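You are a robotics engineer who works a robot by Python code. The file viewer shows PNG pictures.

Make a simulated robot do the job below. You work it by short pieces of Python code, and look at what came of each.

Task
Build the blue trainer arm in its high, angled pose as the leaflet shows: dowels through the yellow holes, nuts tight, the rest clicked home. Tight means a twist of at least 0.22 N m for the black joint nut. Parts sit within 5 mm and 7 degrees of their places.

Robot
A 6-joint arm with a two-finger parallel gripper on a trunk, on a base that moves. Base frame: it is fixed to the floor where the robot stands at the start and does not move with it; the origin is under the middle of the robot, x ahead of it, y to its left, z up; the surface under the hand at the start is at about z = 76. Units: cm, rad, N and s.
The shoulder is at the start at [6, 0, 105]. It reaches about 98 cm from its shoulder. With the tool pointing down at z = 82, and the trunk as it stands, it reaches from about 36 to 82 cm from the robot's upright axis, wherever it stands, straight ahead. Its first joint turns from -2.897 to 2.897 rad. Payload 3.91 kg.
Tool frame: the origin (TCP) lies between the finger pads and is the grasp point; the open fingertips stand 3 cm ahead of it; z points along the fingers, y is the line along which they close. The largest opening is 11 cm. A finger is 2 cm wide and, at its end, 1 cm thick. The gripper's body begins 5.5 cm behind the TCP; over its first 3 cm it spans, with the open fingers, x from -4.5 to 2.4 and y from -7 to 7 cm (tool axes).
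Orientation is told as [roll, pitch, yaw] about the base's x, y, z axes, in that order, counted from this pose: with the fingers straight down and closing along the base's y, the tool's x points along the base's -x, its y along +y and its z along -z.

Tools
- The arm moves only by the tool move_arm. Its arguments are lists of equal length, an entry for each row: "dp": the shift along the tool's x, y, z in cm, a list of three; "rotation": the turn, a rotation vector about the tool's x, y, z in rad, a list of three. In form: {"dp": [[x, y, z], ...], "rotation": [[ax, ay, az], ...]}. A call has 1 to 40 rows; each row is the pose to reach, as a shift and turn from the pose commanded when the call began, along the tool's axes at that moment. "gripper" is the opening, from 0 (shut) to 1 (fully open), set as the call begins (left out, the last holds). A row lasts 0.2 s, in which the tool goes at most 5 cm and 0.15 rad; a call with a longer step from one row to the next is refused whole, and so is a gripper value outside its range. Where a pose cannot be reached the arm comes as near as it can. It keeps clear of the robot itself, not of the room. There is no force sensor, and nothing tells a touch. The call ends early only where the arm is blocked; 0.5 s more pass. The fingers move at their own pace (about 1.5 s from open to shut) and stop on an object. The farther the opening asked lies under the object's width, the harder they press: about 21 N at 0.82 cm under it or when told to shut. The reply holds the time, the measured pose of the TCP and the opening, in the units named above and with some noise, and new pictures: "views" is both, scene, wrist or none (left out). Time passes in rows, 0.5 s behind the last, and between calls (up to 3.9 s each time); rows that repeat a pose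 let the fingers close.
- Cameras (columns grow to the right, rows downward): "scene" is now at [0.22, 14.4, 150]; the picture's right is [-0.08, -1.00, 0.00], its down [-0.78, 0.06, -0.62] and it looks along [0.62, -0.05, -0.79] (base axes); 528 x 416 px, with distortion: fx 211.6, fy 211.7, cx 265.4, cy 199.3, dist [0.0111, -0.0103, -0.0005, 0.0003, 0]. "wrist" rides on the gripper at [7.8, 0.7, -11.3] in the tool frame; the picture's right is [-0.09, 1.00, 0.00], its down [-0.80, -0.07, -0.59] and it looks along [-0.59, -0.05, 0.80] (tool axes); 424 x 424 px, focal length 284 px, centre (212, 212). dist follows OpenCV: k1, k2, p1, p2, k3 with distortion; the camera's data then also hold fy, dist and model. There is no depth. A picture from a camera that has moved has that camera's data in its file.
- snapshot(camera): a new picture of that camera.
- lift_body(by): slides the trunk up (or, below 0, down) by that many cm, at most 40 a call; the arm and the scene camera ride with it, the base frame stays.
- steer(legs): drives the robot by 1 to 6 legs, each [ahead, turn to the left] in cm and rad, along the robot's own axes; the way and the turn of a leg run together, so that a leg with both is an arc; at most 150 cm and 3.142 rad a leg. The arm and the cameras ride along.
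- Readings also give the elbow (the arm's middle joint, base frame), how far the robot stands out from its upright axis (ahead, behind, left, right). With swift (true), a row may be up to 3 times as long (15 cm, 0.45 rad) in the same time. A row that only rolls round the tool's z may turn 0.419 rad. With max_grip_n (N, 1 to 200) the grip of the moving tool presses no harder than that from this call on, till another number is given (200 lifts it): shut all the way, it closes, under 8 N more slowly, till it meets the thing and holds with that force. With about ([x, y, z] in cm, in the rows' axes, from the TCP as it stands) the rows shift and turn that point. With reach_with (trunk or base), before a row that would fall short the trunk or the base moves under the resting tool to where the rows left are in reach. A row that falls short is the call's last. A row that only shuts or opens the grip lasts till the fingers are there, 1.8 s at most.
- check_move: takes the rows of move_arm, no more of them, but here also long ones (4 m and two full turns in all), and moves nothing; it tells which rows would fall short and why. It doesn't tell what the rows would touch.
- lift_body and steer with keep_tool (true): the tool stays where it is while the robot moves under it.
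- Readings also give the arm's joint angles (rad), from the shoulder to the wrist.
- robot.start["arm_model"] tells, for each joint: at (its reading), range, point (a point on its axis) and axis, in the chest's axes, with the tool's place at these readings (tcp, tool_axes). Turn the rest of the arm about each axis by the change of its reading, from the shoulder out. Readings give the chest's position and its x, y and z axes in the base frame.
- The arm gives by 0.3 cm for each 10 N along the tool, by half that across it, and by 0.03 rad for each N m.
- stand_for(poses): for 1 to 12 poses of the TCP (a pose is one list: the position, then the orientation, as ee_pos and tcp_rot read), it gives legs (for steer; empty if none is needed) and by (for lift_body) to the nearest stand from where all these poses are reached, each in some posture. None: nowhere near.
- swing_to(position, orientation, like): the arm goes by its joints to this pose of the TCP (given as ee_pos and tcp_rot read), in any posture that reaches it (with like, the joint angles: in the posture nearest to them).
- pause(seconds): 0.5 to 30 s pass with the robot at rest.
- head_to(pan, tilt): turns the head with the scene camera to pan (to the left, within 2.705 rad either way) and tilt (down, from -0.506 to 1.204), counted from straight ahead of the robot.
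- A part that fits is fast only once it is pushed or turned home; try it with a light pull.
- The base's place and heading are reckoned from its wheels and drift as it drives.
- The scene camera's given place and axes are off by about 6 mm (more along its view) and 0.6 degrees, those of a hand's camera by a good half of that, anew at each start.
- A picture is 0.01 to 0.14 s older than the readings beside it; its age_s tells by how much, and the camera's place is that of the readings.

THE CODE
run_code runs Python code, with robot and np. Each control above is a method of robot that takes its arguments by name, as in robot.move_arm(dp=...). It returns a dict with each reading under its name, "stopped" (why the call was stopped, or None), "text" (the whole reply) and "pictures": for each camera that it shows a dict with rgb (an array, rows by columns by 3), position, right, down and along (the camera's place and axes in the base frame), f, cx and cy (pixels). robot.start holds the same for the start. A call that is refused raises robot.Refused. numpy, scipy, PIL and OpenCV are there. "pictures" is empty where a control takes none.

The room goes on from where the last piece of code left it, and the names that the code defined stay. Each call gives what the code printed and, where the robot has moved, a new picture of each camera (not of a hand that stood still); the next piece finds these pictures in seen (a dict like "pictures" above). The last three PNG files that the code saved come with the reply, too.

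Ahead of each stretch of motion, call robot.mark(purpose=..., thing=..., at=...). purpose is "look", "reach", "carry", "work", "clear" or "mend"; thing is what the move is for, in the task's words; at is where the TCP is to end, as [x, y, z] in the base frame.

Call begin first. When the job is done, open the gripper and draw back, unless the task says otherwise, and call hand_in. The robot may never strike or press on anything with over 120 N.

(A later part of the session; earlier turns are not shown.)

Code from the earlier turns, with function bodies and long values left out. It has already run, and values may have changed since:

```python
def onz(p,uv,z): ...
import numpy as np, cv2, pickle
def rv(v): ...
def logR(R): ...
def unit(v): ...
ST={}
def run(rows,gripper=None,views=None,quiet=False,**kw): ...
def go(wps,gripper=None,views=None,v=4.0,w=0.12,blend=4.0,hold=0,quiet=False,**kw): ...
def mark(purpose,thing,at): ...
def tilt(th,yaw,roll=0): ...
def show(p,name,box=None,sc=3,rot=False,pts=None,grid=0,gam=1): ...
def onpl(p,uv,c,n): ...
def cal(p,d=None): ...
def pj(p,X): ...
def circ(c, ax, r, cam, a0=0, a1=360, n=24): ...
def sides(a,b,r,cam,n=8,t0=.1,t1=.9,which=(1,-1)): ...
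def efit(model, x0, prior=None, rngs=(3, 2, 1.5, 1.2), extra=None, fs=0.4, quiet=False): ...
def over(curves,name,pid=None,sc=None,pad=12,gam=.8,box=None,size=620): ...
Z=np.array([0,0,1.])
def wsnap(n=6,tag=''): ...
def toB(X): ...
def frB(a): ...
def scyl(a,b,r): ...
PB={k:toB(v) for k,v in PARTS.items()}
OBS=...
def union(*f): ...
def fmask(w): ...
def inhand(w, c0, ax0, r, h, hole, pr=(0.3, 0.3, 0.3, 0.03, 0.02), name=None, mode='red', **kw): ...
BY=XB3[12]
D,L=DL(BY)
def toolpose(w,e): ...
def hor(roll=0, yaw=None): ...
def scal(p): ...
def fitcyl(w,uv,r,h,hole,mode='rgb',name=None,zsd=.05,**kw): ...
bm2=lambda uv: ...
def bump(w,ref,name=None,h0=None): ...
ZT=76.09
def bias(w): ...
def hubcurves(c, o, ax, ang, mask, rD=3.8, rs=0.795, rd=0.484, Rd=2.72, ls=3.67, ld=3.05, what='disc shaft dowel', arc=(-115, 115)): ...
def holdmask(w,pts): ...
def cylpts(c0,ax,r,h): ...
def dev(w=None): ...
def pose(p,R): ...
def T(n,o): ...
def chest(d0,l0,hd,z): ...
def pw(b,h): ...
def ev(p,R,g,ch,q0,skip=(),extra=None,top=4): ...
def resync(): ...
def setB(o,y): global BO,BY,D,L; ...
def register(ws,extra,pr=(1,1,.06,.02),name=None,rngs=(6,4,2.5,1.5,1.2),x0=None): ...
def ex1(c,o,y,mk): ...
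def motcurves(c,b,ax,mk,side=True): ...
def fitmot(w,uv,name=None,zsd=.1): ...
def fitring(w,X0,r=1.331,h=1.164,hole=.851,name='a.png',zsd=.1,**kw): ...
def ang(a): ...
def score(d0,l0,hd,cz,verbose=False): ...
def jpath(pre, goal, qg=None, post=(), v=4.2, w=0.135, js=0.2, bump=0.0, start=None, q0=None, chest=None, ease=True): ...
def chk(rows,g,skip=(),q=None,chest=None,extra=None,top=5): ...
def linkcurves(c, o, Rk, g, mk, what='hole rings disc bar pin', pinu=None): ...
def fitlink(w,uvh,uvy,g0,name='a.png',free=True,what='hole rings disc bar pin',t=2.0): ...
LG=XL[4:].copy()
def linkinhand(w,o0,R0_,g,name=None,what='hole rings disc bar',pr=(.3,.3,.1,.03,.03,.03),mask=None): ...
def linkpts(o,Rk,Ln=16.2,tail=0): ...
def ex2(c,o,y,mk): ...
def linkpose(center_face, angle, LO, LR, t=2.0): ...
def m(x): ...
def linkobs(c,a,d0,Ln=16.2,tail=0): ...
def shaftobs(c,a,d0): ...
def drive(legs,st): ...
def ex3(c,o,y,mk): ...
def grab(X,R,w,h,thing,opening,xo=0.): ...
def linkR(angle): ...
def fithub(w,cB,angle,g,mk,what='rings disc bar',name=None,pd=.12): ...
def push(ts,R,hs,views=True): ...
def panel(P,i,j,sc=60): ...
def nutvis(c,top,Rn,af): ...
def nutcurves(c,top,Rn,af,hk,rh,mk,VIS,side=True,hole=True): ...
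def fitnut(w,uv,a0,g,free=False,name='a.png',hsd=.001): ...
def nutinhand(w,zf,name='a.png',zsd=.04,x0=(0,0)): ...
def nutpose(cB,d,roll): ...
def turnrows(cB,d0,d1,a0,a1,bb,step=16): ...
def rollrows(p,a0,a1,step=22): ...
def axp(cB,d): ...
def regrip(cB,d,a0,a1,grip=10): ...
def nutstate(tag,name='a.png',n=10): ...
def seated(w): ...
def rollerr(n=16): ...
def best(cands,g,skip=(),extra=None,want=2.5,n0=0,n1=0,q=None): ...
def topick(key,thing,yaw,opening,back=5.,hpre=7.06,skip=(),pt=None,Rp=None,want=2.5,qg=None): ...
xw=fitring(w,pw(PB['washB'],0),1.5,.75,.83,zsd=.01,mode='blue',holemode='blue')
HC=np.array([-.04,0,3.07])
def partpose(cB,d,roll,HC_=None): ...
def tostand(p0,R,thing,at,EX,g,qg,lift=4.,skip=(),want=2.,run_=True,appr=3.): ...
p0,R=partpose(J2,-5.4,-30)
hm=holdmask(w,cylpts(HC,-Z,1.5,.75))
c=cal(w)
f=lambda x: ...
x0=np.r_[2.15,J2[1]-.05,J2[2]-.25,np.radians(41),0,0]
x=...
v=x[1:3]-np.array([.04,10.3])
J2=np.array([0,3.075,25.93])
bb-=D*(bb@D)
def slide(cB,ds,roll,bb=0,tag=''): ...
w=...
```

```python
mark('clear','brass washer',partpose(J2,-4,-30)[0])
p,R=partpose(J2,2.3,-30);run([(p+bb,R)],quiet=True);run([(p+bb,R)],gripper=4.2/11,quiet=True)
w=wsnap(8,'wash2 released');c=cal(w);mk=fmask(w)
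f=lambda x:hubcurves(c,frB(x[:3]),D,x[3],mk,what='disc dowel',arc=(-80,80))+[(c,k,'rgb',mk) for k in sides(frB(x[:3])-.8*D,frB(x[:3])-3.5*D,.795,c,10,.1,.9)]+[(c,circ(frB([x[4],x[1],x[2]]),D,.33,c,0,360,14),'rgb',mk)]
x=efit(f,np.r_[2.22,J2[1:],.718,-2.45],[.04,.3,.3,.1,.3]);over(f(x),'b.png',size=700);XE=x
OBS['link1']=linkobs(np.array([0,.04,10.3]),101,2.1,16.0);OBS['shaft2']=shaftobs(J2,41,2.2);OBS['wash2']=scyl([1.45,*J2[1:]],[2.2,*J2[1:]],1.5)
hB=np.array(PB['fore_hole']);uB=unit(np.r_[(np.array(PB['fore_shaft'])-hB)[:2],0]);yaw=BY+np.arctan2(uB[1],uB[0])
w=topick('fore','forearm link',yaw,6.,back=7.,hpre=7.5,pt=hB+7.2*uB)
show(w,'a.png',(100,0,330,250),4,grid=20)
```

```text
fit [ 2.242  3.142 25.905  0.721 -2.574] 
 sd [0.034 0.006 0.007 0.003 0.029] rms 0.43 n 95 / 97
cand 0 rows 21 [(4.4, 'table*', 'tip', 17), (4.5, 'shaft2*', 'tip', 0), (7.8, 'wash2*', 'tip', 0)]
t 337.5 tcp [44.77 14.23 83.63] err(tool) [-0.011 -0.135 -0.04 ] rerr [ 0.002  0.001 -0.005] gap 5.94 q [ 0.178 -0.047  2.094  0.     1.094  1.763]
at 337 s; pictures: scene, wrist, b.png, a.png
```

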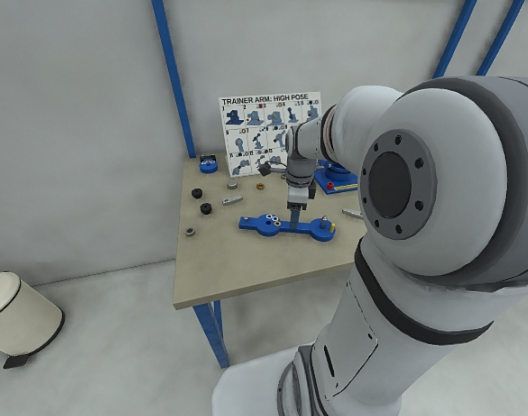

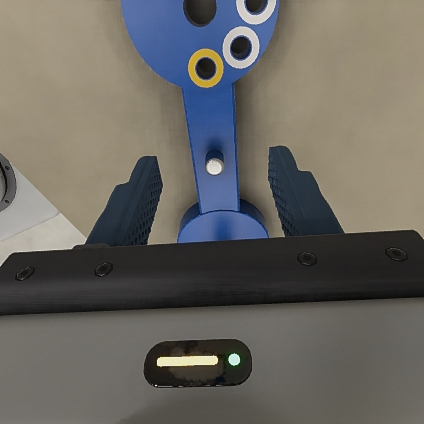

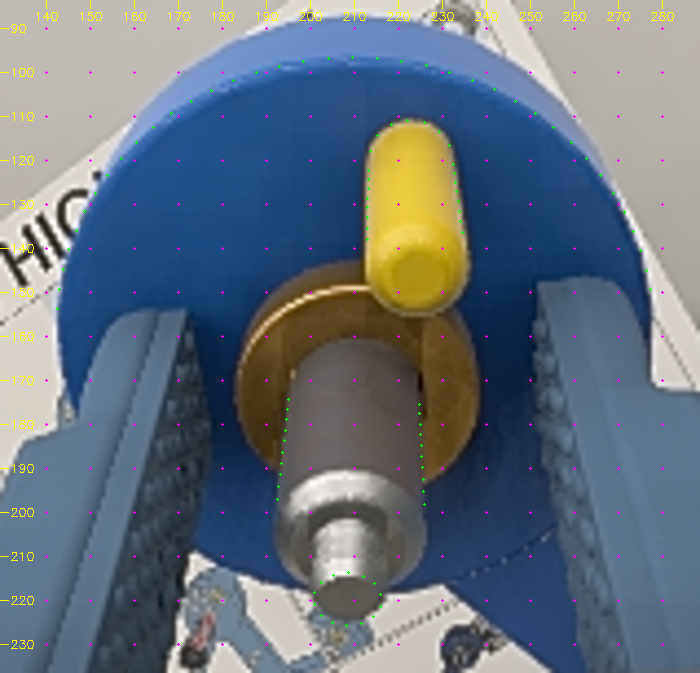

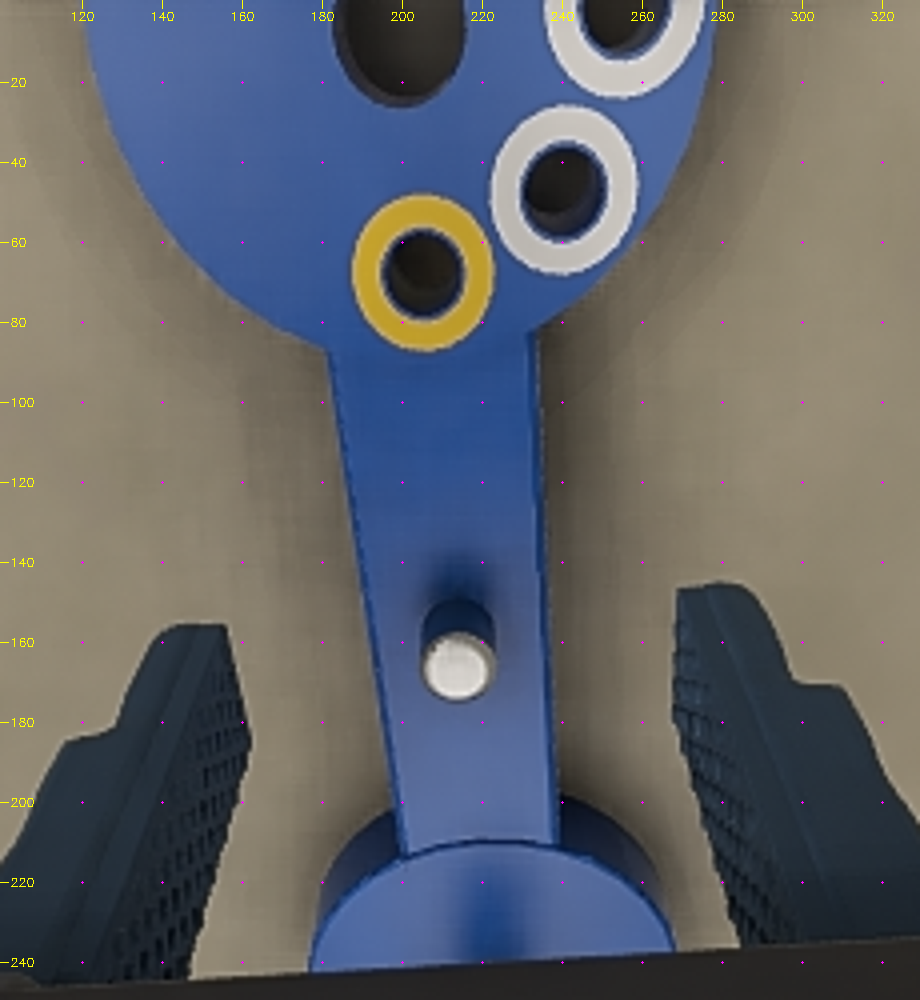

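```python
wf=w;g0=LG.copy();g0[8]=1.35;g0[9]=7.6
xf=fitlink(wf,(199.5,6),(205,67.5),g0,name='a.png')
print(toB(xf[:3]),xf[3]-BY,yaw-BY)
c=cal(wf);u=rv([0,0,xf[3]])[:,0]
print('far disc near edge',(onz(c,(220,210),ZT+2)-xf[:3])@u)
```

```text
fit [45.779 21.401 78.099 -1.706  0.802  2.699  0.001  0.786  1.569  0.948  0.553  3.804  1.485  8.041] 
 sd [0.005 0.007 0.078 0.001 0.007 0.013 0.002 0.003 0.004 0.005 0.005 0.018 0.008 0.045] rms 0.14 n 150 / 180
[-11.968  34.33    0.855] -1.928521566393826 -1.9373293454968765
far disc near edge 12.193756601584301
at 337 s; pictures: a.png
```

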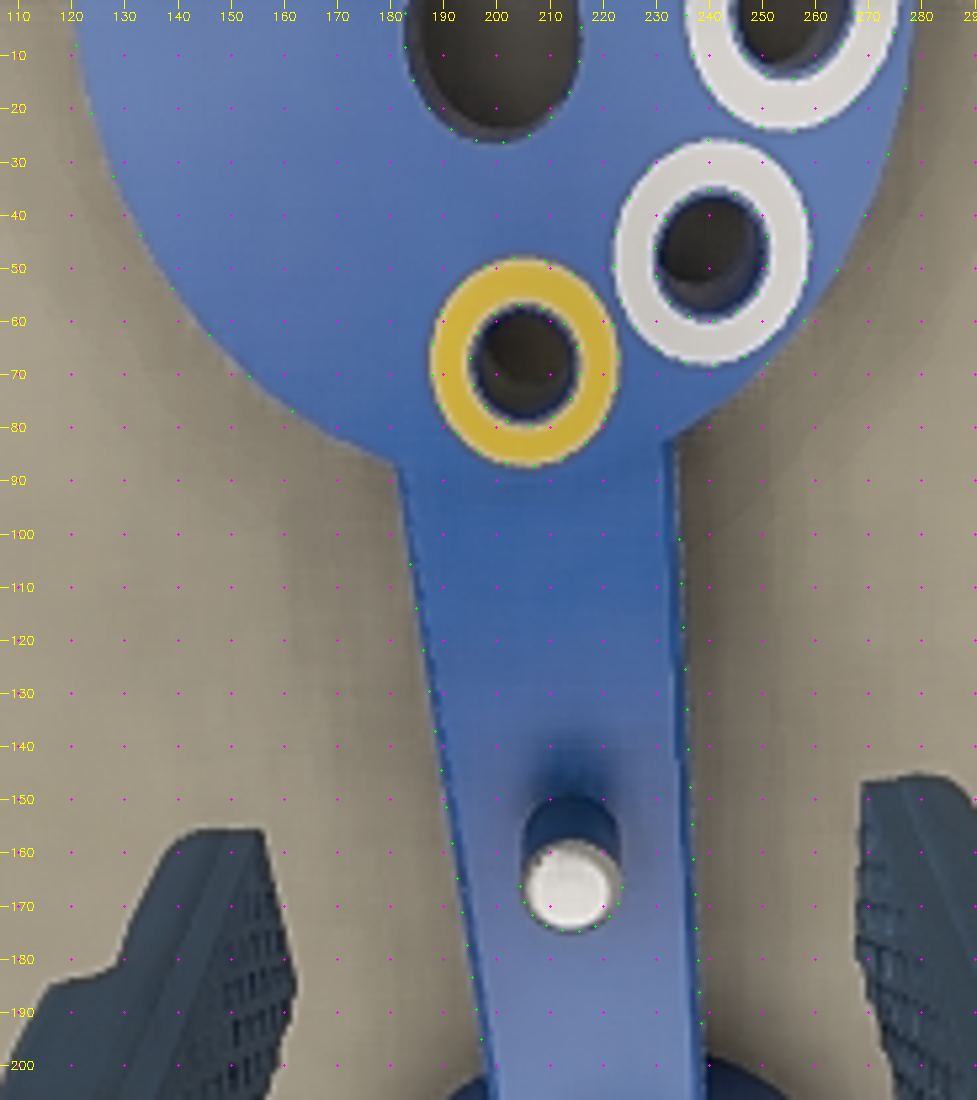

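```python
FG=xf[4:].copy();Rk=rv([0,0,xf[3]]);Rg=tilt(0,xf[3])
w2,c0=grab(xf[:3]+7.0*Rk[:,0],Rg,wf,3.08,'forearm link',4.8)
LO0=w2['Rt'].T@(xf[:3]-w2['P']);LR0=w2['Rt'].T@Rk;print(LO0,logR(LR0@np.diag([-1.,1,-1])))
LO,LR=linkinhand(w2,LO0,LR0,FG,pr=(.3,.3,.05,.01,.01,.03))
assert 2.7<ST['gap']<3.1
mark('carry','forearm link',frB([-1.5,*(J2+7*ang(41))[1:]]))
go([(ST['p']+1.5*Z,ST['R'])],v=.6);w3=wsnap(8,'fore lifted')
LO,LR=linkinhand(w3,LO,LR,FG,name='a.png')
```

```text
t 339.9 tcp [44.93 14.59 79.03] err(tool) [0.137 0.023 0.141] rerr [0.002 0.001 0.002] gap 2.97 q [0.169 0.003 2.171 0.    0.967 1.773]
gap 2.97 bias [-0.036  0.064 -0.111]
[ 6.942 -0.032  0.958] [-0.001  0.    -0.003]
fit [ 6.887 -0.027  0.993  0.001  0.002 -0.   ] 
 sd [0.004 0.003 0.014 0.004 0.005 0.001] rms 0.22 n 130 / 170
t 341.2 tcp [44.97 14.49 80.74] err(tool) [ 0.043  0.076 -0.069] rerr [0.    0.001 0.002] gap 2.96 q [ 0.169 -0.016  2.145  0.     1.011  1.773]
fit [ 6.887 -0.027  0.997 -0.    -0.001  0.   ] 
 sd [0.004 0.003 0.014 0.004 0.005 0.001] rms 0.23 n 130 / 170
at 341 s; pictures: scene, wrist, a.png
```

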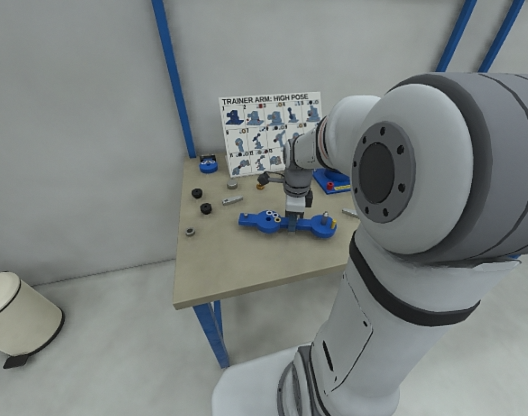

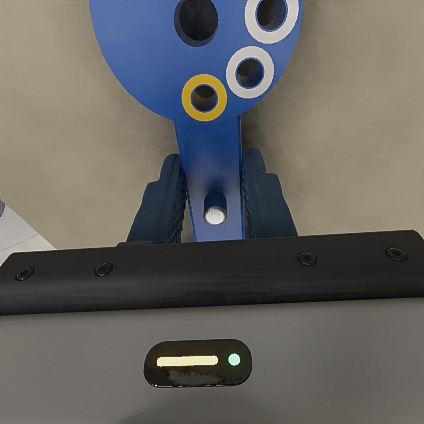

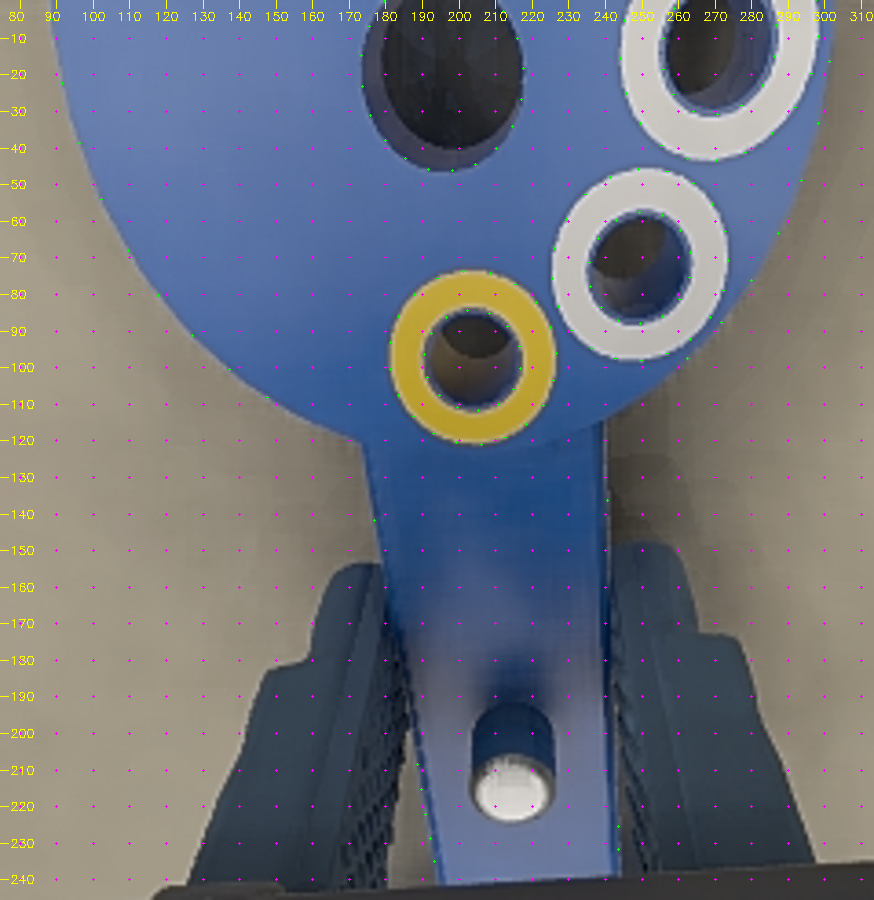

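```python
OBS.pop('fore')
J2=np.array([0,3.10,25.93]);AE=np.radians(41.2)
def lp(d,c=None,a=None): return linkpose(frB([d,*(J2 if c is None else c)[1:]]),AE if a is None else a,LO,LR)
p0,R=lp(-3.6);EX=linkpts(LO,LR,16.0,9.8)
pre=[(ST['p']+7*Z,ST['R'])]
C=[(lambda b=b:jpath(pre,(p0-3.5*D,R),[1,0,2,1.8,1.1,-1.2],post=[(p0,R)],bump=b,w=.11,v=3.5)) for b in(-2*D+2*L+2*Z,-4*D+2*L+4*Z,-6.5*D+2*L+5*Z,-9*D+3*L+7*Z)]
rows,c=best(C,3.,(),EX,want=3.,n0=2,n1=4);ok,c2=chk(rows,3.,extra=EX);assert ok and c>2
run(rows);w=wsnap(8,'fore standoff');print('bias B',bias(w)@np.c_[D,L,Z],logR(w['cR'].T@w['Rt']))
LO,LR=linkinhand(w,LO,LR,FG)
c=cal(w);e=np.array([0,-np.cos(AE),np.sin(AE)])
cs=[(c,circ(frB([-2.57,*J2[1:]]),D,.33,c,0,360,14)),(c,circ(frB([-1.45,*J2[1:]]),D,.6,c,0,360,24)),(c,circ(frB([-.85,*(J2+2.72*e)[1:]]),D,.3,c,0,360,14))]
show(w,'a.png',(150,0,290,130),7,pts=np.vstack([pj(c,k[1]) for k in cs]),gam=.7)
```

```text
cand 0 rows 25 [(4.2, 'shaft2*', 'part', 12), (8.1, 'wash2*', 'part', 13), (8.3, 'table*', 'part', 0)]
n 25 err 0.0 q [ 1.    0.07  1.85  1.8   1.03 -1.13] step [0.08 0.03 0.06 0.09 0.08 0.15] marg 0.42 2 minJ6 1.01 
    [(1.9, 'shaft2*', 'part', 24), (2.8, 'table*', 'part', 0), (5.1, 'wash2*', 'part', 24), (5.6, 'link1*', 'part', 24), (8.1, 'jawA*', 'part', 0)]
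t 346.7 tcp [ 59.09 -13.12 107.57] err(tool) [-0.057 -0.235  0.002] rerr [-0.004  0.006 -0.002] gap 2.96 q [ 1.002  0.075  1.855  1.794  1.035 -1.138]
bias B [ 0.007 -0.061 -0.121] [-0.001  0.004 -0.002]
fit [ 6.893 -0.031  1.011 -0.009  0.006 -0.002] 
 sd [0.004 0.003 0.016 0.005 0.005 0.001] rms 0.31 n 129 / 170
at 347 s; pictures: scene, wrist, a.png
```

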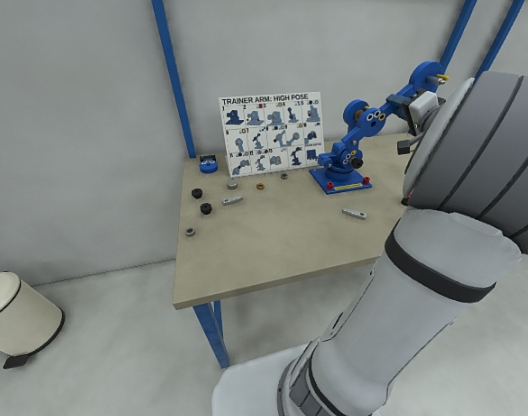

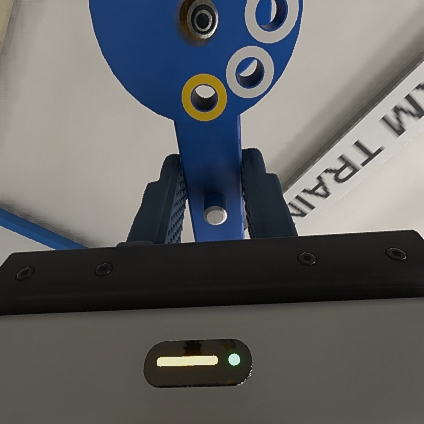

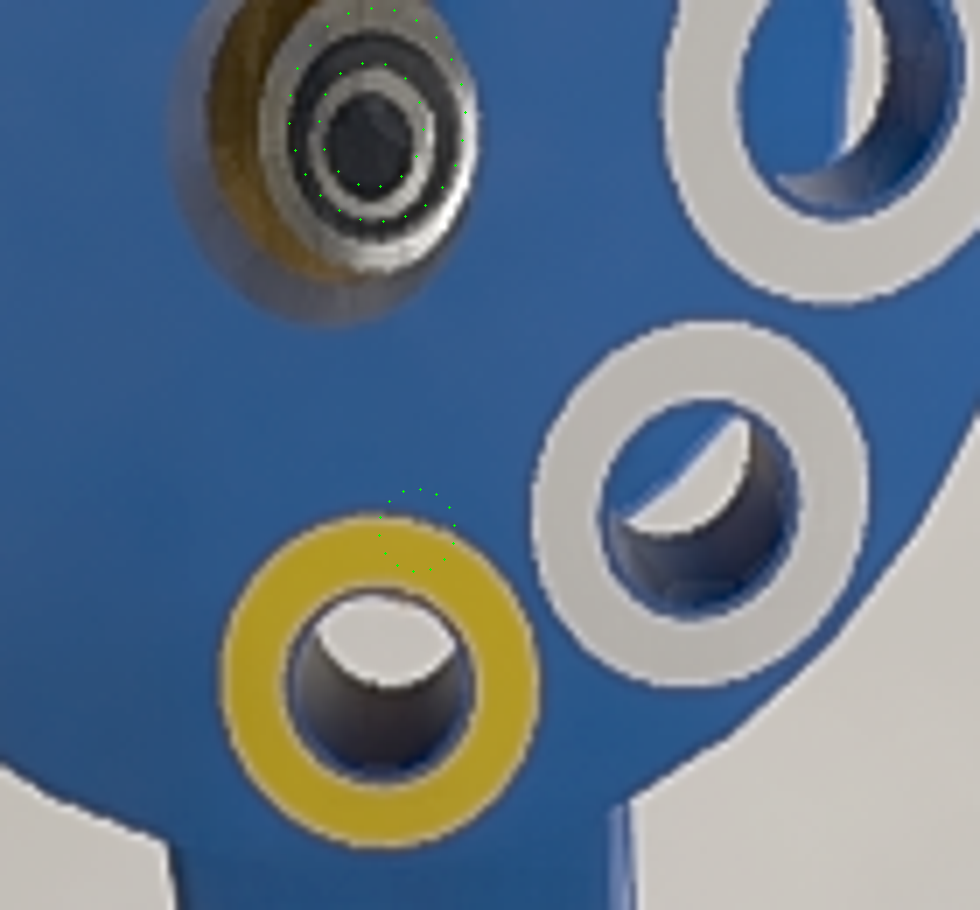

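```python
LO,LR=linkinhand(w,np.array([6.887,-.027,.995]),LR0@rv([0,0,0]),FG,pr=(.3,.3,.02,.002,.002,.03))
def endon(c,x,d0):
    P=lambda d:frB([d,x[0],x[1]])
    return [(c,circ(P(d0-4.8),D,x[2],c,0,360,14),'lum',None),(c,circ(P(d0-4.65),D,x[3],c,0,360,18),'lum',None),(c,circ(P(d0-3.7),D,x[4],c,0,360,24),'lum',None)]
x=efit(lambda x:endon(c,x,2.23),[J2[1]-.1,J2[2]+.08,.26,.4,.6],[.3,.3,.05,.05,.05],rngs=(1.5,1.5,1.2,1.))
over(endon(c,x,2.23),'a.png',pad=25)
hole=toB(w['P']+w['Rt']@(LO-2*LR[:,2]));print('hole now',hole,'target',x[:2])
```

```text
fit [ 6.892 -0.028  1.021 -0.002  0.001 -0.003] 
 sd [0.004 0.003 0.012 0.003 0.002 0.001] rms 0.32 n 129 / 170
fit [ 2.997 25.988  0.292  0.405  0.601] 
 sd [0.004 0.003 0.005 0.005 0.004] rms 0.18 n 56 / 56
hole now [-3.596  3.048 25.792] target [ 2.997 25.988]
at 347 s; pictures: a.png
```

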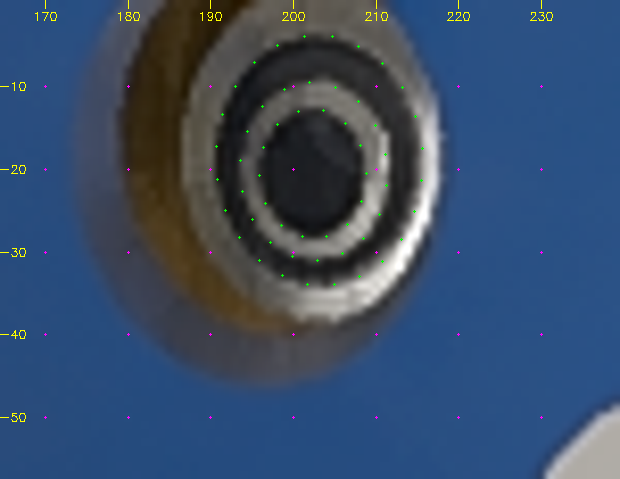

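```python
cor=-.05*L+.17*Z;pS,RS=ST['p'].copy(),ST['R'].copy()
def lslide(ds,tag=''):
    run([(pS+cor+(d+3.6)*D,RS) for d in ds],quiet=True);w=wsnap(8,tag)
    print('give',dev(w),'rot',logR(w['cR'].T@w['Rt']),'hole',toB(w['P']+w['Rt']@(LO-2*LR[:,2])),'gap',ST['gap']);return w
w=lslide([-3.3,-2.8,-2.2,-1.7,-1.3,-1.05]);c=cal(w)
linkinhand(w,LO,LR,FG,pr=(.3,.3,.05,.02,.02,.03))
J2=np.array([0,3.0,25.99])
cs=[(c,circ(frB([-2.57,*J2[1:]]),D,.29,c,0,360,14)),(c,circ(frB([-.85,*(J2+2.72*e)[1:]]),D,.3,c,0,360,14))]
show(w,'a.png',(150,0,290,130),7,pts=np.vstack([pj(c,k[1]) for k in cs]),gam=.7)
```

```text
give [ 0.085 -0.001 -0.005] rot [ 0.     0.005 -0.002] hole [-1.066  3.122 26.021] gap 2.96
fit [ 6.893 -0.031  1.015 -0.006  0.006 -0.   ] 
 sd [0.004 0.003 0.015 0.004 0.005 0.001] rms 0.26 n 130 / 170
at 348 s; pictures: scene, wrist, a.png
```

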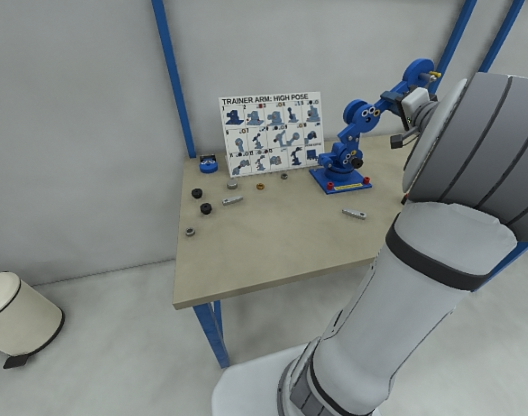

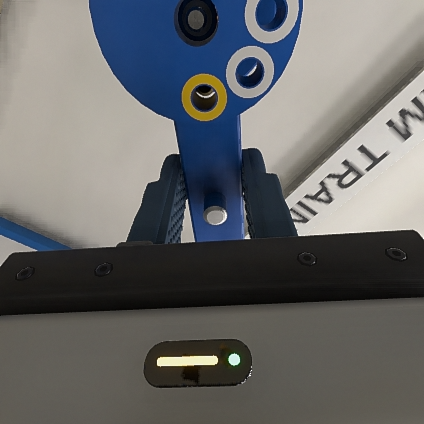

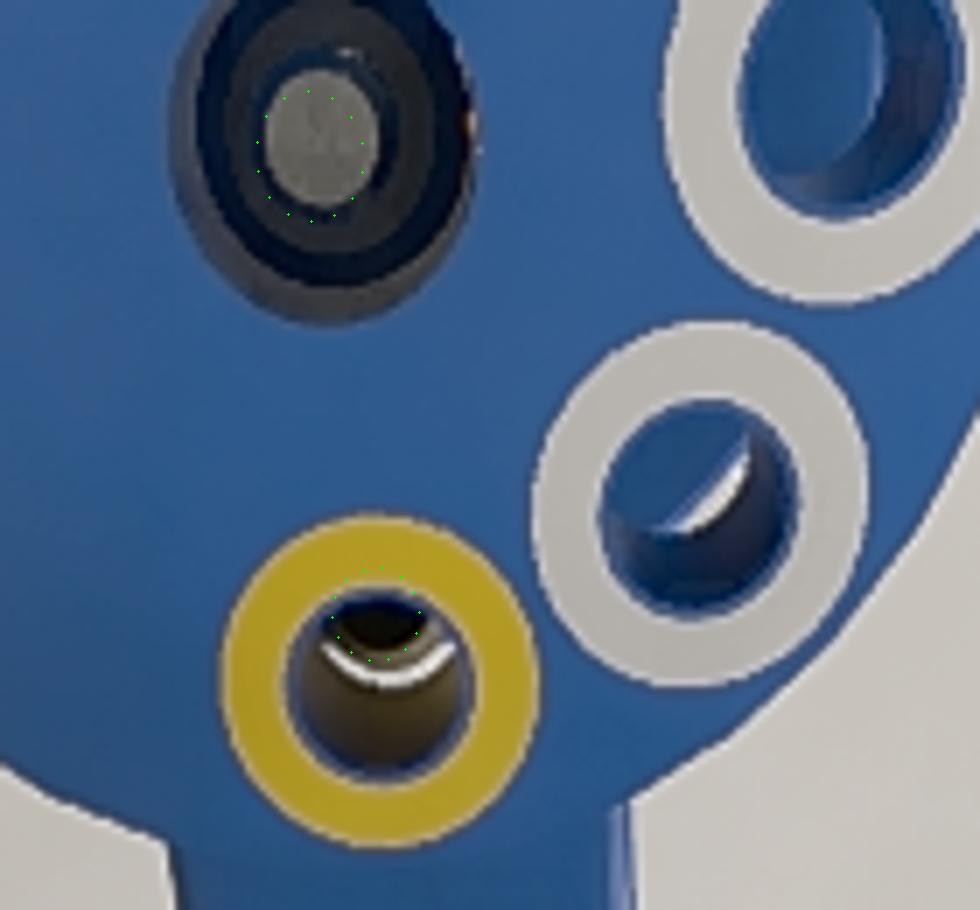

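```python
w=lslide([-.8,-.5,-.2,.1])
if dev(w)[2]>-.3: w=lslide([.5,1.,1.4,1.7,1.85],'fore press')
linkinhand(w,LO,LR,FG,pr=(.3,.3,.1,.02,.02,.03))
show(w,'a.png',(150,0,290,130),7,gam=.7)
```

```text
give [ 0.011 -0.     0.011] rot [-0.     0.005 -0.002] hole [ 0.098  3.068 26.072] gap 2.96
give [ 0.05  -0.103 -0.423] rot [ 0.001  0.009 -0.   ] hole [ 1.387  3.045 25.965] gap 2.97
fit [ 6.884 -0.032  0.869 -0.011  0.027  0.   ] 
 sd [0.004 0.004 0.018 0.005 0.006 0.001] rms 0.34 n 125 / 170
at 351 s; pictures: scene, wrist, a.png
```

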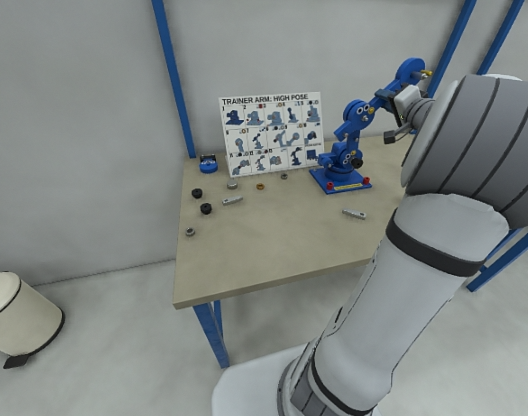

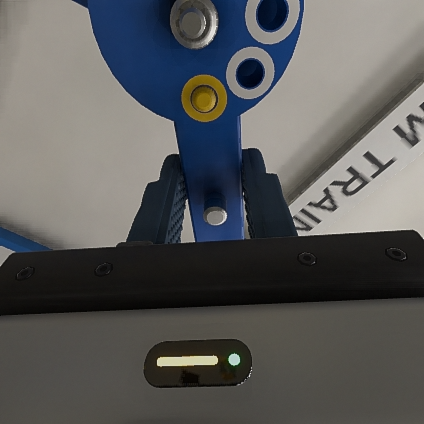

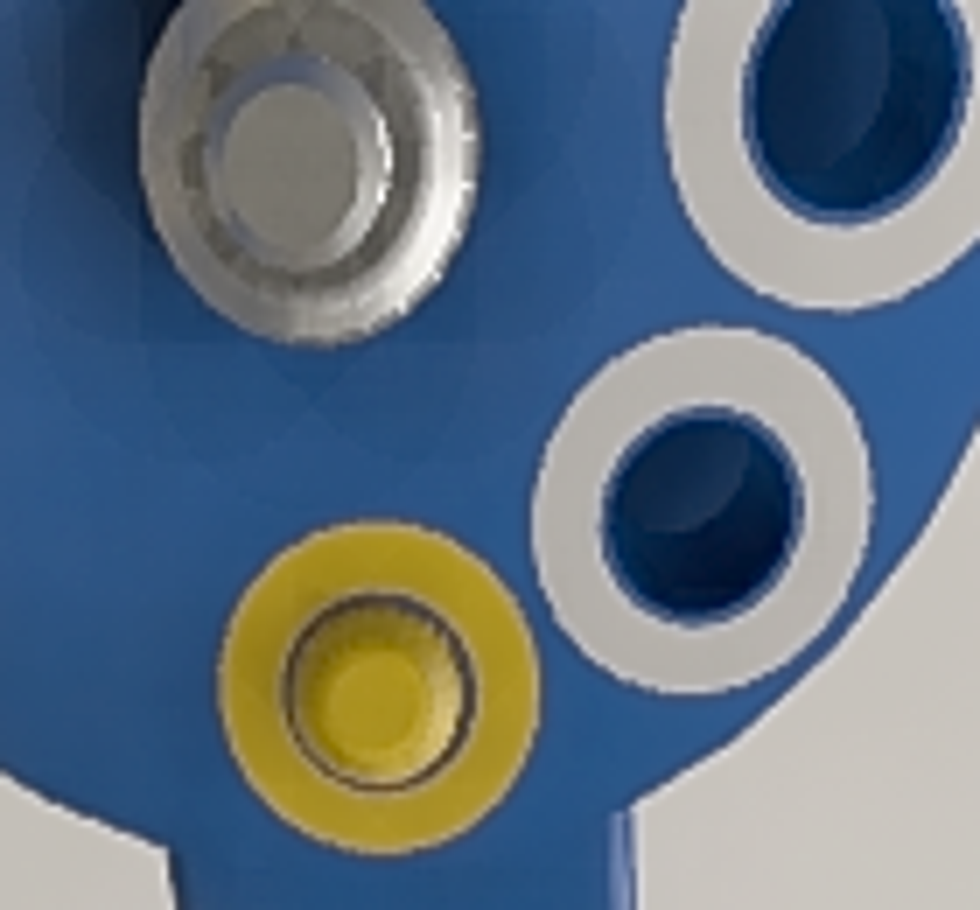

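```python
mark('clear','forearm link',ST['p']-6*D)
run([(pS+cor-.08*Z+(1.42+3.6)*D,RS)],quiet=True);run([(ST['p'],RS)],gripper=4.8/11,quiet=True)
w=wsnap(8,'fore released')
x=fithub(w,[-.7,3.0,25.98],41.2,FG,fmask(w),what='rings disc bar',name='b.png',pd=.2);print(41.2+np.degrees(x[5]))
J2=np.array([0,3.05,25.96]);J3=J2+16*ang(40.5)
def foreobs(c,a,d0):
    e=c+16*ang(a);dd=np.array([1.,0,0]);t=c-7.3*ang(a)
    return union(linkobs(c,a,d0,16.,9.8),scyl(t+(d0-1.25)*dd,t+d0*dd,.6))
OBS['link2']=foreobs(J2,40.5,-.7);OBS['shaft3']=shaftobs(J3,0,-.7)
w=topick('ringA','grey spacer',BY-.05,5.,back=6.,hpre=6.56)
xw=fitring(w,pw(PB['ringA'],0),zsd=.01);print(toB(xw))
```

```text
fit [-0.734  3.078 26.042  0.01   0.033 -0.015] 
 sd [0.016 0.004 0.005 0.005 0.005 0.001] rms 0.3 n 135 / 150
40.31683443735057
cand 5 rows 18 [(-0.9, 'link2', 'house', 9), (1.8, 'link1', 'house', 9), (2.6, 'link2*', 'finger', 9)]
Traceback (most recent call last):
  File "code141", line 10, in <module>
    w=topick('ringA','grey spacer',BY-.05,5.,back=6.,hpre=6.56)
  File "code129", line 15, in topick
    rows,c=best(C,opening,tuple(skip)+(key,),n0=3,want=want);assert c>1.2
                                                                    ^^^^^
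AssertionError
at 352 s; pictures: scene, wrist, b.png
```

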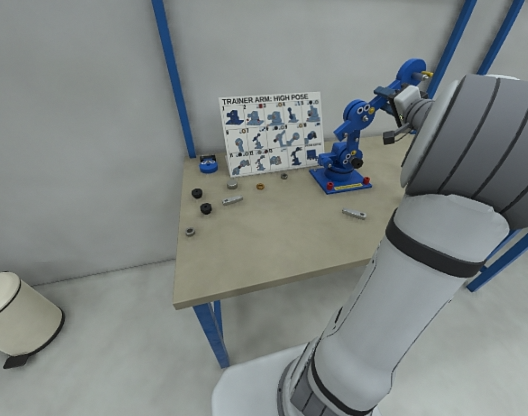

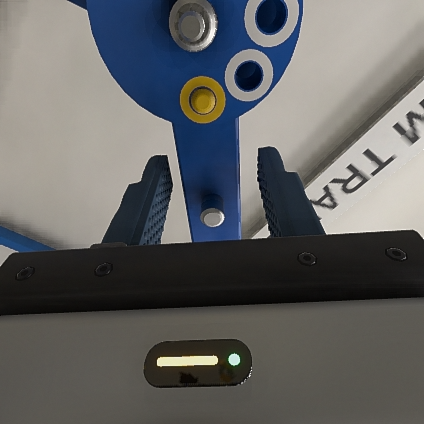

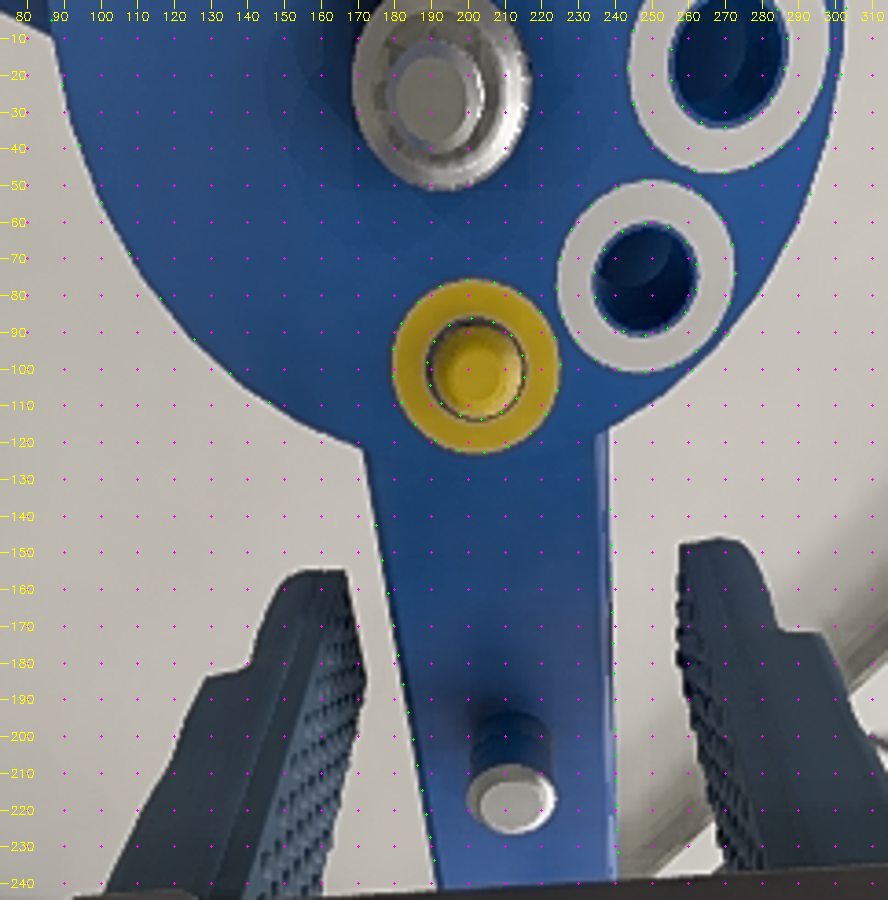

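```python
def topick(key,thing,yaw,opening,back=5.,hpre=7.06,skip=(),pt=None,Rp=None,want=2.5,qg=None,via=None,dry=False):
    pn=pw(PB[key] if pt is None else pt,hpre);Rp=tilt(0,yaw) if Rp is None else Rp;az=np.arctan2(*(pn-ST['cp'])[1::-1]);pre=[(ST['p']-back*ST['R'][:,2],ST['R'])]
    g=pn+2*Z-.7*D if via is None else via;post=[(pn,Rp)] if via is None else [(pn+1.5*Z-1*D,Rp),(pn,Rp)]
    C=[(lambda b=b:jpath(pre,(g,Rp),qg or [BY-az,.5,1.5,0,1.2,az-yaw],post=post,bump=b)) for b in(-2*D+2*L,-4*D+2*L+1*Z,-6.5*D+2*L,-6.5*D+5*L+2*Z,-9*D+3*L+3*Z,-12*D+4*L+3*Z)]
    rows,c=best(C,opening,tuple(skip)+(key,),n0=3,want=want);assert c>1.2
    if dry:return rows
    mark('reach',thing,pn);run(rows,gripper=opening/11);w=wsnap(8,key+' pre');return w
w=topick('ringA','grey spacer',BY-.05,4.8,back=6.,hpre=6.56,via=pw([2,24],10))
xw=fitring(w,pw(PB['ringA'],0),zsd=.01);print(toB(xw))
```

```text
cand 5 rows 20 [(2.5, 'link2', 'body', 10), (3.4, 'table*', 'tip', 16), (4.4, 'bracket', 'body', 16)]
t 356.3 tcp [72.99 14.   82.57] err(tool) [0.051 0.058 0.08 ] rerr [-0.002  0.002 -0.004] gap 4.78 q [ 0.204  0.665  1.103  0.002  1.375 -0.15 ]
fit [73.01  13.989 76.089] 
 sd [0.007 0.005 0.01 ] rms 0.29 n 63 / 64
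[12.955 21.089 -1.155]
at 356 s; pictures: scene, wrist, a.png
```

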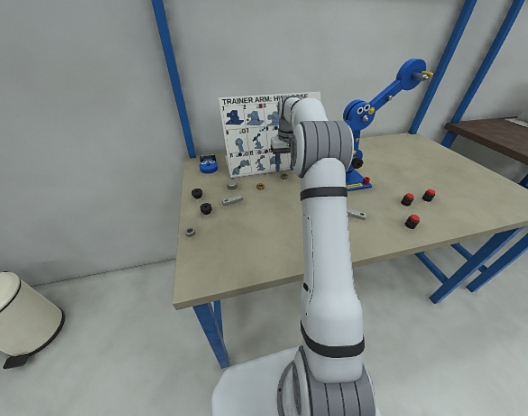

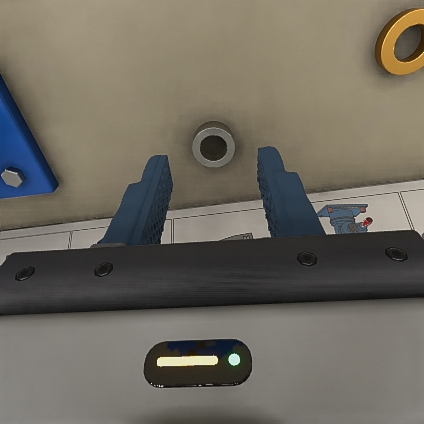

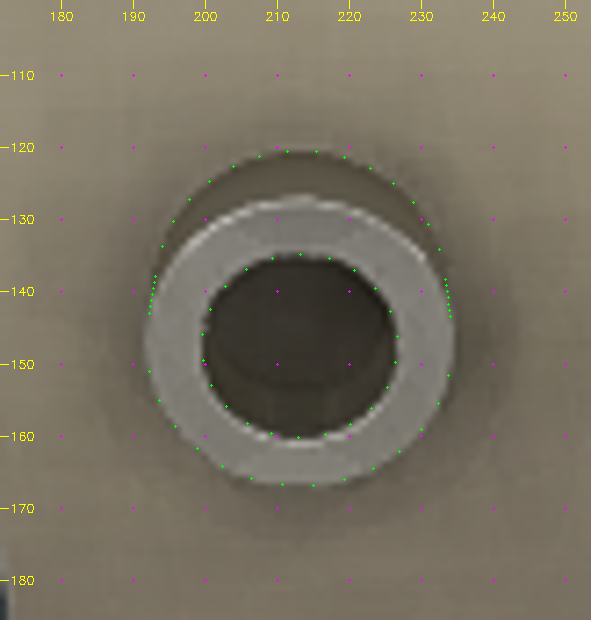

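```python
w2,c0=grab(xw,ST['R'].copy(),w,3.1,'grey spacer',4.2);print(c0)
HC,HA=inhand(w2,c0,-Z,1.331,1.164,.851,pr=(.3,.3,.02,.01,.01),mode='rgb',near=False)
assert 2.45<ST['gap']<2.7
HC[2]=c0[2];OBS.pop('ringA')
def tostand(p0,R,thing,at,EX,g,qg,lift=4.,skip=(),want=2.,run_=True,appr=3.,via=None):
    pre=[(ST['p']+lift*Z,ST['R'])]+([] if via is None else [(via,ST['R'])])
    C=[(lambda b=b:jpath(pre,(p0-appr*D,R),qg,post=[(p0,R)],bump=b)) for b in(-2*D+2*L,-4*D+2*L+1*Z,-6.5*D+2*L+2*Z,-6.5*D+5*L+3*Z,-9*D+3*L+3*Z,-12*D+4*L+3*Z)]
    rows,c=best(C,g,skip,EX,want=want,n0=2);assert c>1.2
    if not run_:return rows
    mark('carry',thing,at);run(rows);w=wsnap(8,thing+' standoff');print('bias B',bias(w)@np.c_[D,L,Z],logR(w['cR'].T@w['Rt']));return w
J2=np.array([0,3.1,25.93]);p0,R=partpose(J2,-5.0,-30)
w=tostand(p0,R,'grey spacer',partpose(J2,-.6,-30)[0],np.c_[cylpts(HC,-Z,1.33,1.16),np.zeros(48)],2.6,[1,0,2.1,1.9,1.1,1.5],lift=3,via=pw([3,24],10))
inhand(w,HC,-Z,1.331,1.164,.851,pr=(.3,.3,.02,.01,.01),mode='rgb',near=False)
hm=holdmask(w,cylpts(HC,-Z,1.331,1.164))
x=fithub(w,[-.73,*J2[1:]],40.3,FG,hm,what='rings disc bar',name='b.png',pd=.06);print(40.3+np.degrees(x[5]))
show(w,'a.png',(130,50,300,220),5,gam=.7)
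```

```text
t 358.1 tcp [73.03 14.01 79.25] err(tool) [-0.017  0.051 -0.019] rerr [-0.003  0.004 -0.004] gap 2.56 q [ 0.204  0.681  1.168  0.002  1.297 -0.145]
gap 2.56 bias [ 0.001  0.093 -0.025]
[ 0.014 -0.062  3.117]
fit [-0.036  0.009  3.107 -0.004 -0.003] 
 sd [0.013 0.008 0.02  0.008 0.008] rms 0.28 n 63 / 64
cand 3 rows 33 [(2.7, 'shaft2*', 'part', 30), (2.9, 'link2', 'house', 4), (4.3, 'link2*', 'part', 30)]
t 365.1 tcp [ 56.48  -8.06 103.2 ] err(tool) [-0.08  -0.12   0.081] rerr [-0.    -0.001 -0.002] gap 2.57 q [ 0.958 -0.012  2.082  1.901  1.033  1.503]
bias B [ 0.019  0.015 -0.055] [ 0.001 -0.001 -0.002]
fit [-0.03   0.011  3.11  -0.001 -0.006] 
 sd [0.013 0.008 0.019 0.008 0.009] rms 0.35 n 63 / 64
fit [-0.772  3.102 25.9    0.011  0.019  0.   ] 
 sd [0.027 0.01  0.007 0.011 0.008 0.002] rms 0.28 n 132 / 150
40.30404395623762
at 365 s; pictures: scene, wrist, b.png, a.png
```

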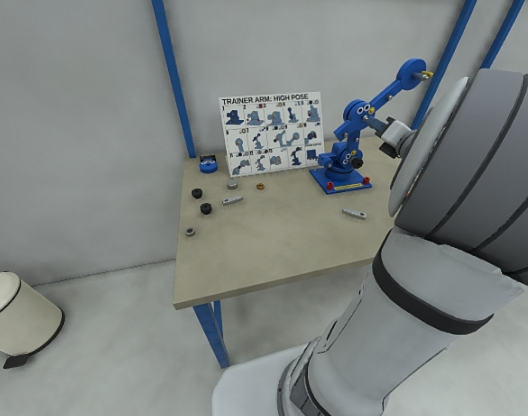

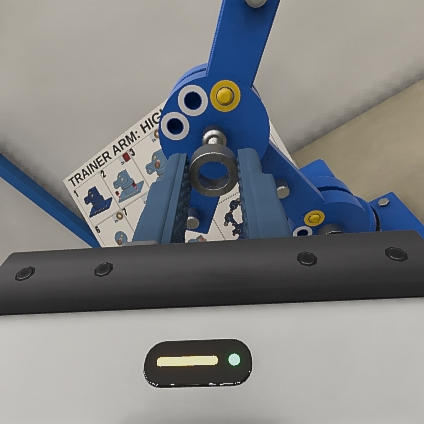

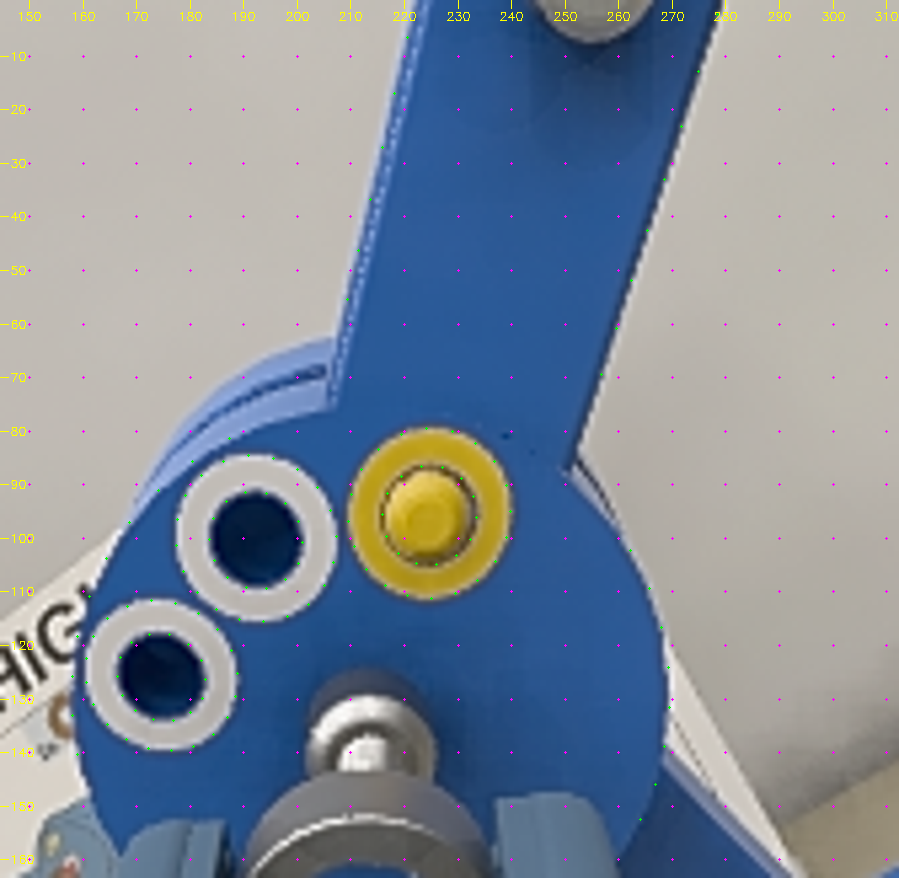

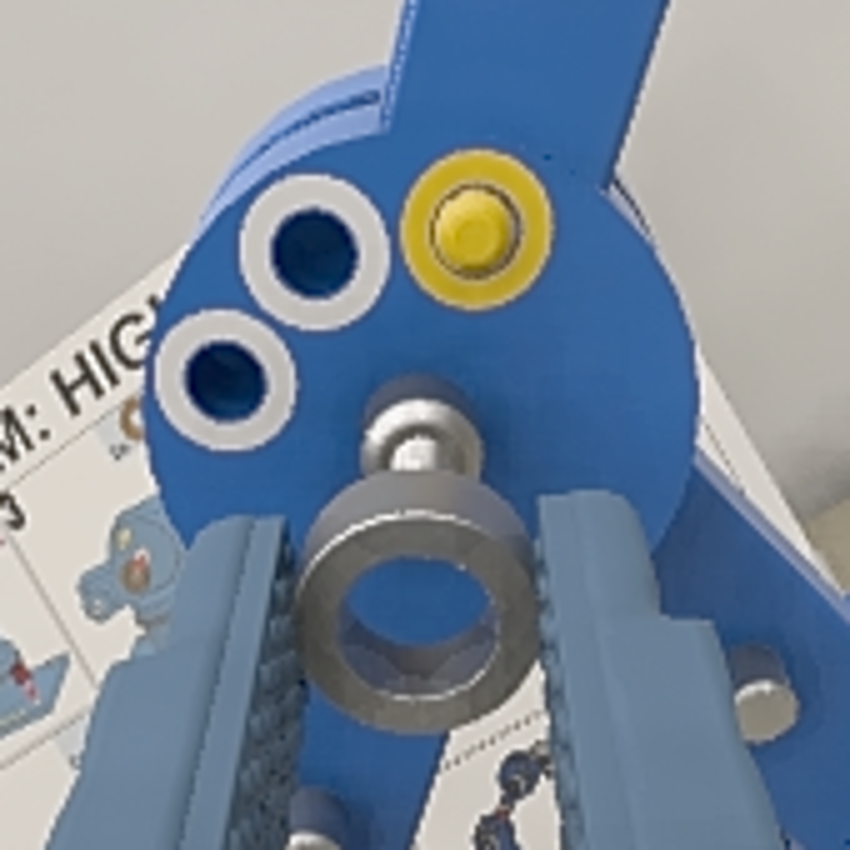

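```python
J2=np.array([0,3.10,25.92]);bb=-.7*bias(w);bb-=D*(bb@D)
w=slide(J2,[-4.5,-3.7,-2.9,-2.2,-1.7,-1.3,-.9,-.5,-.15,.05],-30,bb,'sp2 press')
inhand(w,HC,-Z,1.331,1.164,.851,pr=(.3,.3,.1,.01,.01),mode='rgb',near=False)
x=fithub(w,[-.6,*J2[1:]],40.3,FG,hm,what='rings disc bar',pd=.2);print(40.3+np.degrees(x[5]))
show(w,'a.png',(130,50,300,220),5,gam=.7)
```

```text
give [ 0.009  0.011 -0.592] rot [-0.    -0.001 -0.002] face [-0.542  3.076 25.959] gap 2.57
fit [-0.022  0.006  2.874 -0.006 -0.002] 
 sd [0.02  0.007 0.036 0.009 0.008] rms 0.28 n 62 / 64
fit [-0.709  3.068 25.956  0.011 -0.001  0.001] 
 sd [0.033 0.01  0.007 0.011 0.006 0.002] rms 0.33 n 113 / 150
40.360196963288274
at 367 s; pictures: scene, wrist, a.png
```

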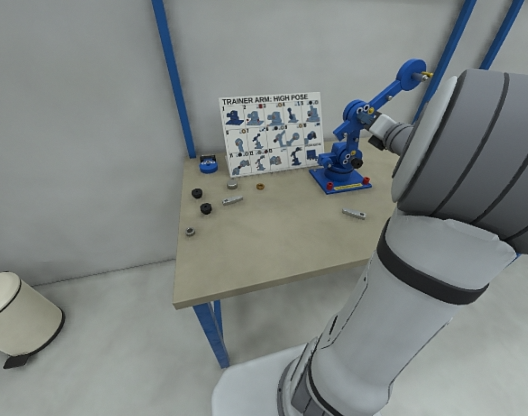

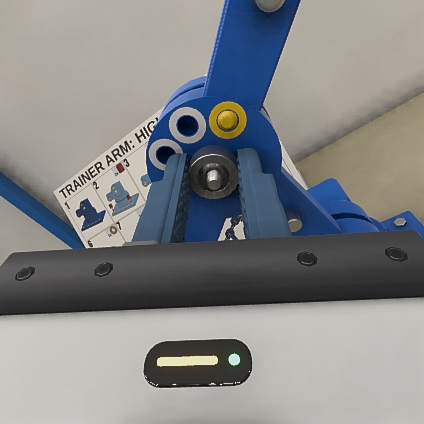

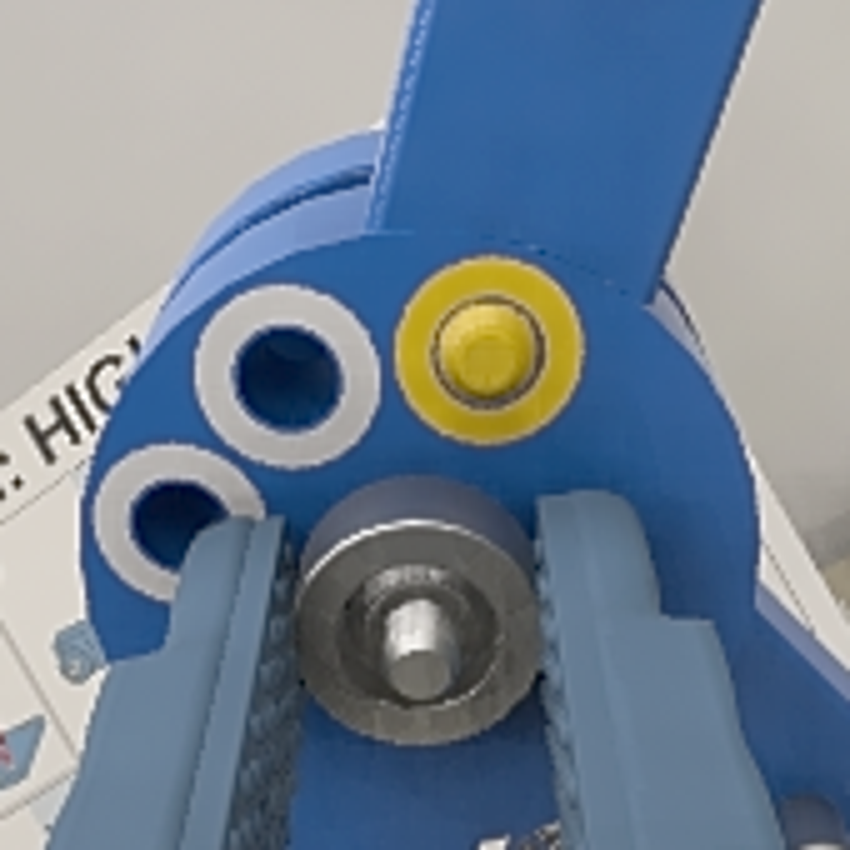

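```python
mark('clear','grey spacer',ST['p']-5*D)
p,R=partpose(J2,-.58,-30);run([(p+bb,R)],quiet=True);run([(p+bb,R)],gripper=4.2/11,quiet=True)
w=wsnap(8,'sp2 released');wr2=w
x=fithub(w,[-.7,*J2[1:]],40.3,FG,fmask(w),what='rings disc bar',pd=.2);print(40.3+np.degrees(x[5]))
show(w,'b.png',(150,100,280,230),6,gam=.7,grid=10)
OBS['sp2']=scyl([-1.9,*J2[1:]],[-.7,*J2[1:]],1.35)
pn=pw(PB['nutB'],0);az=np.arctan2(*(pn-ST['cp'])[1::-1])
w=topick('nutB','black joint nut',az,5.6,back=5.,hpre=7.1)
uv=pj(cal(w),[pw(PB['nutB'],2.2)])[0];print(uv,az)
show(w,'a.png',(uv[0]-60,uv[1]-60,uv[0]+60,uv[1]+60),6,gam=.55,grid=10)
```

```text
fit [-0.704  3.113 25.917  0.006  0.001  0.001] 
 sd [0.033 0.01  0.007 0.01  0.007 0.002] rms 0.31 n 111 / 150
40.36911544595037
cand 0 rows 32 [(2.9, 'link2*', 'tip', 2), (3.6, 'shaft2*', 'tip', 0), (3.6, 'sp2*', 'tip', 0)]
t 375.4 tcp [53.19 41.44 83.06] err(tool) [-0.     0.062  0.13 ] rerr [ 0.001 -0.002 -0.   ] gap 5.63 q [-0.347  0.361  1.583 -0.002  1.197  0.038]
[212.188 151.975] 0.539896727071853
at 375 s; pictures: scene, wrist, b.png, a.png
```

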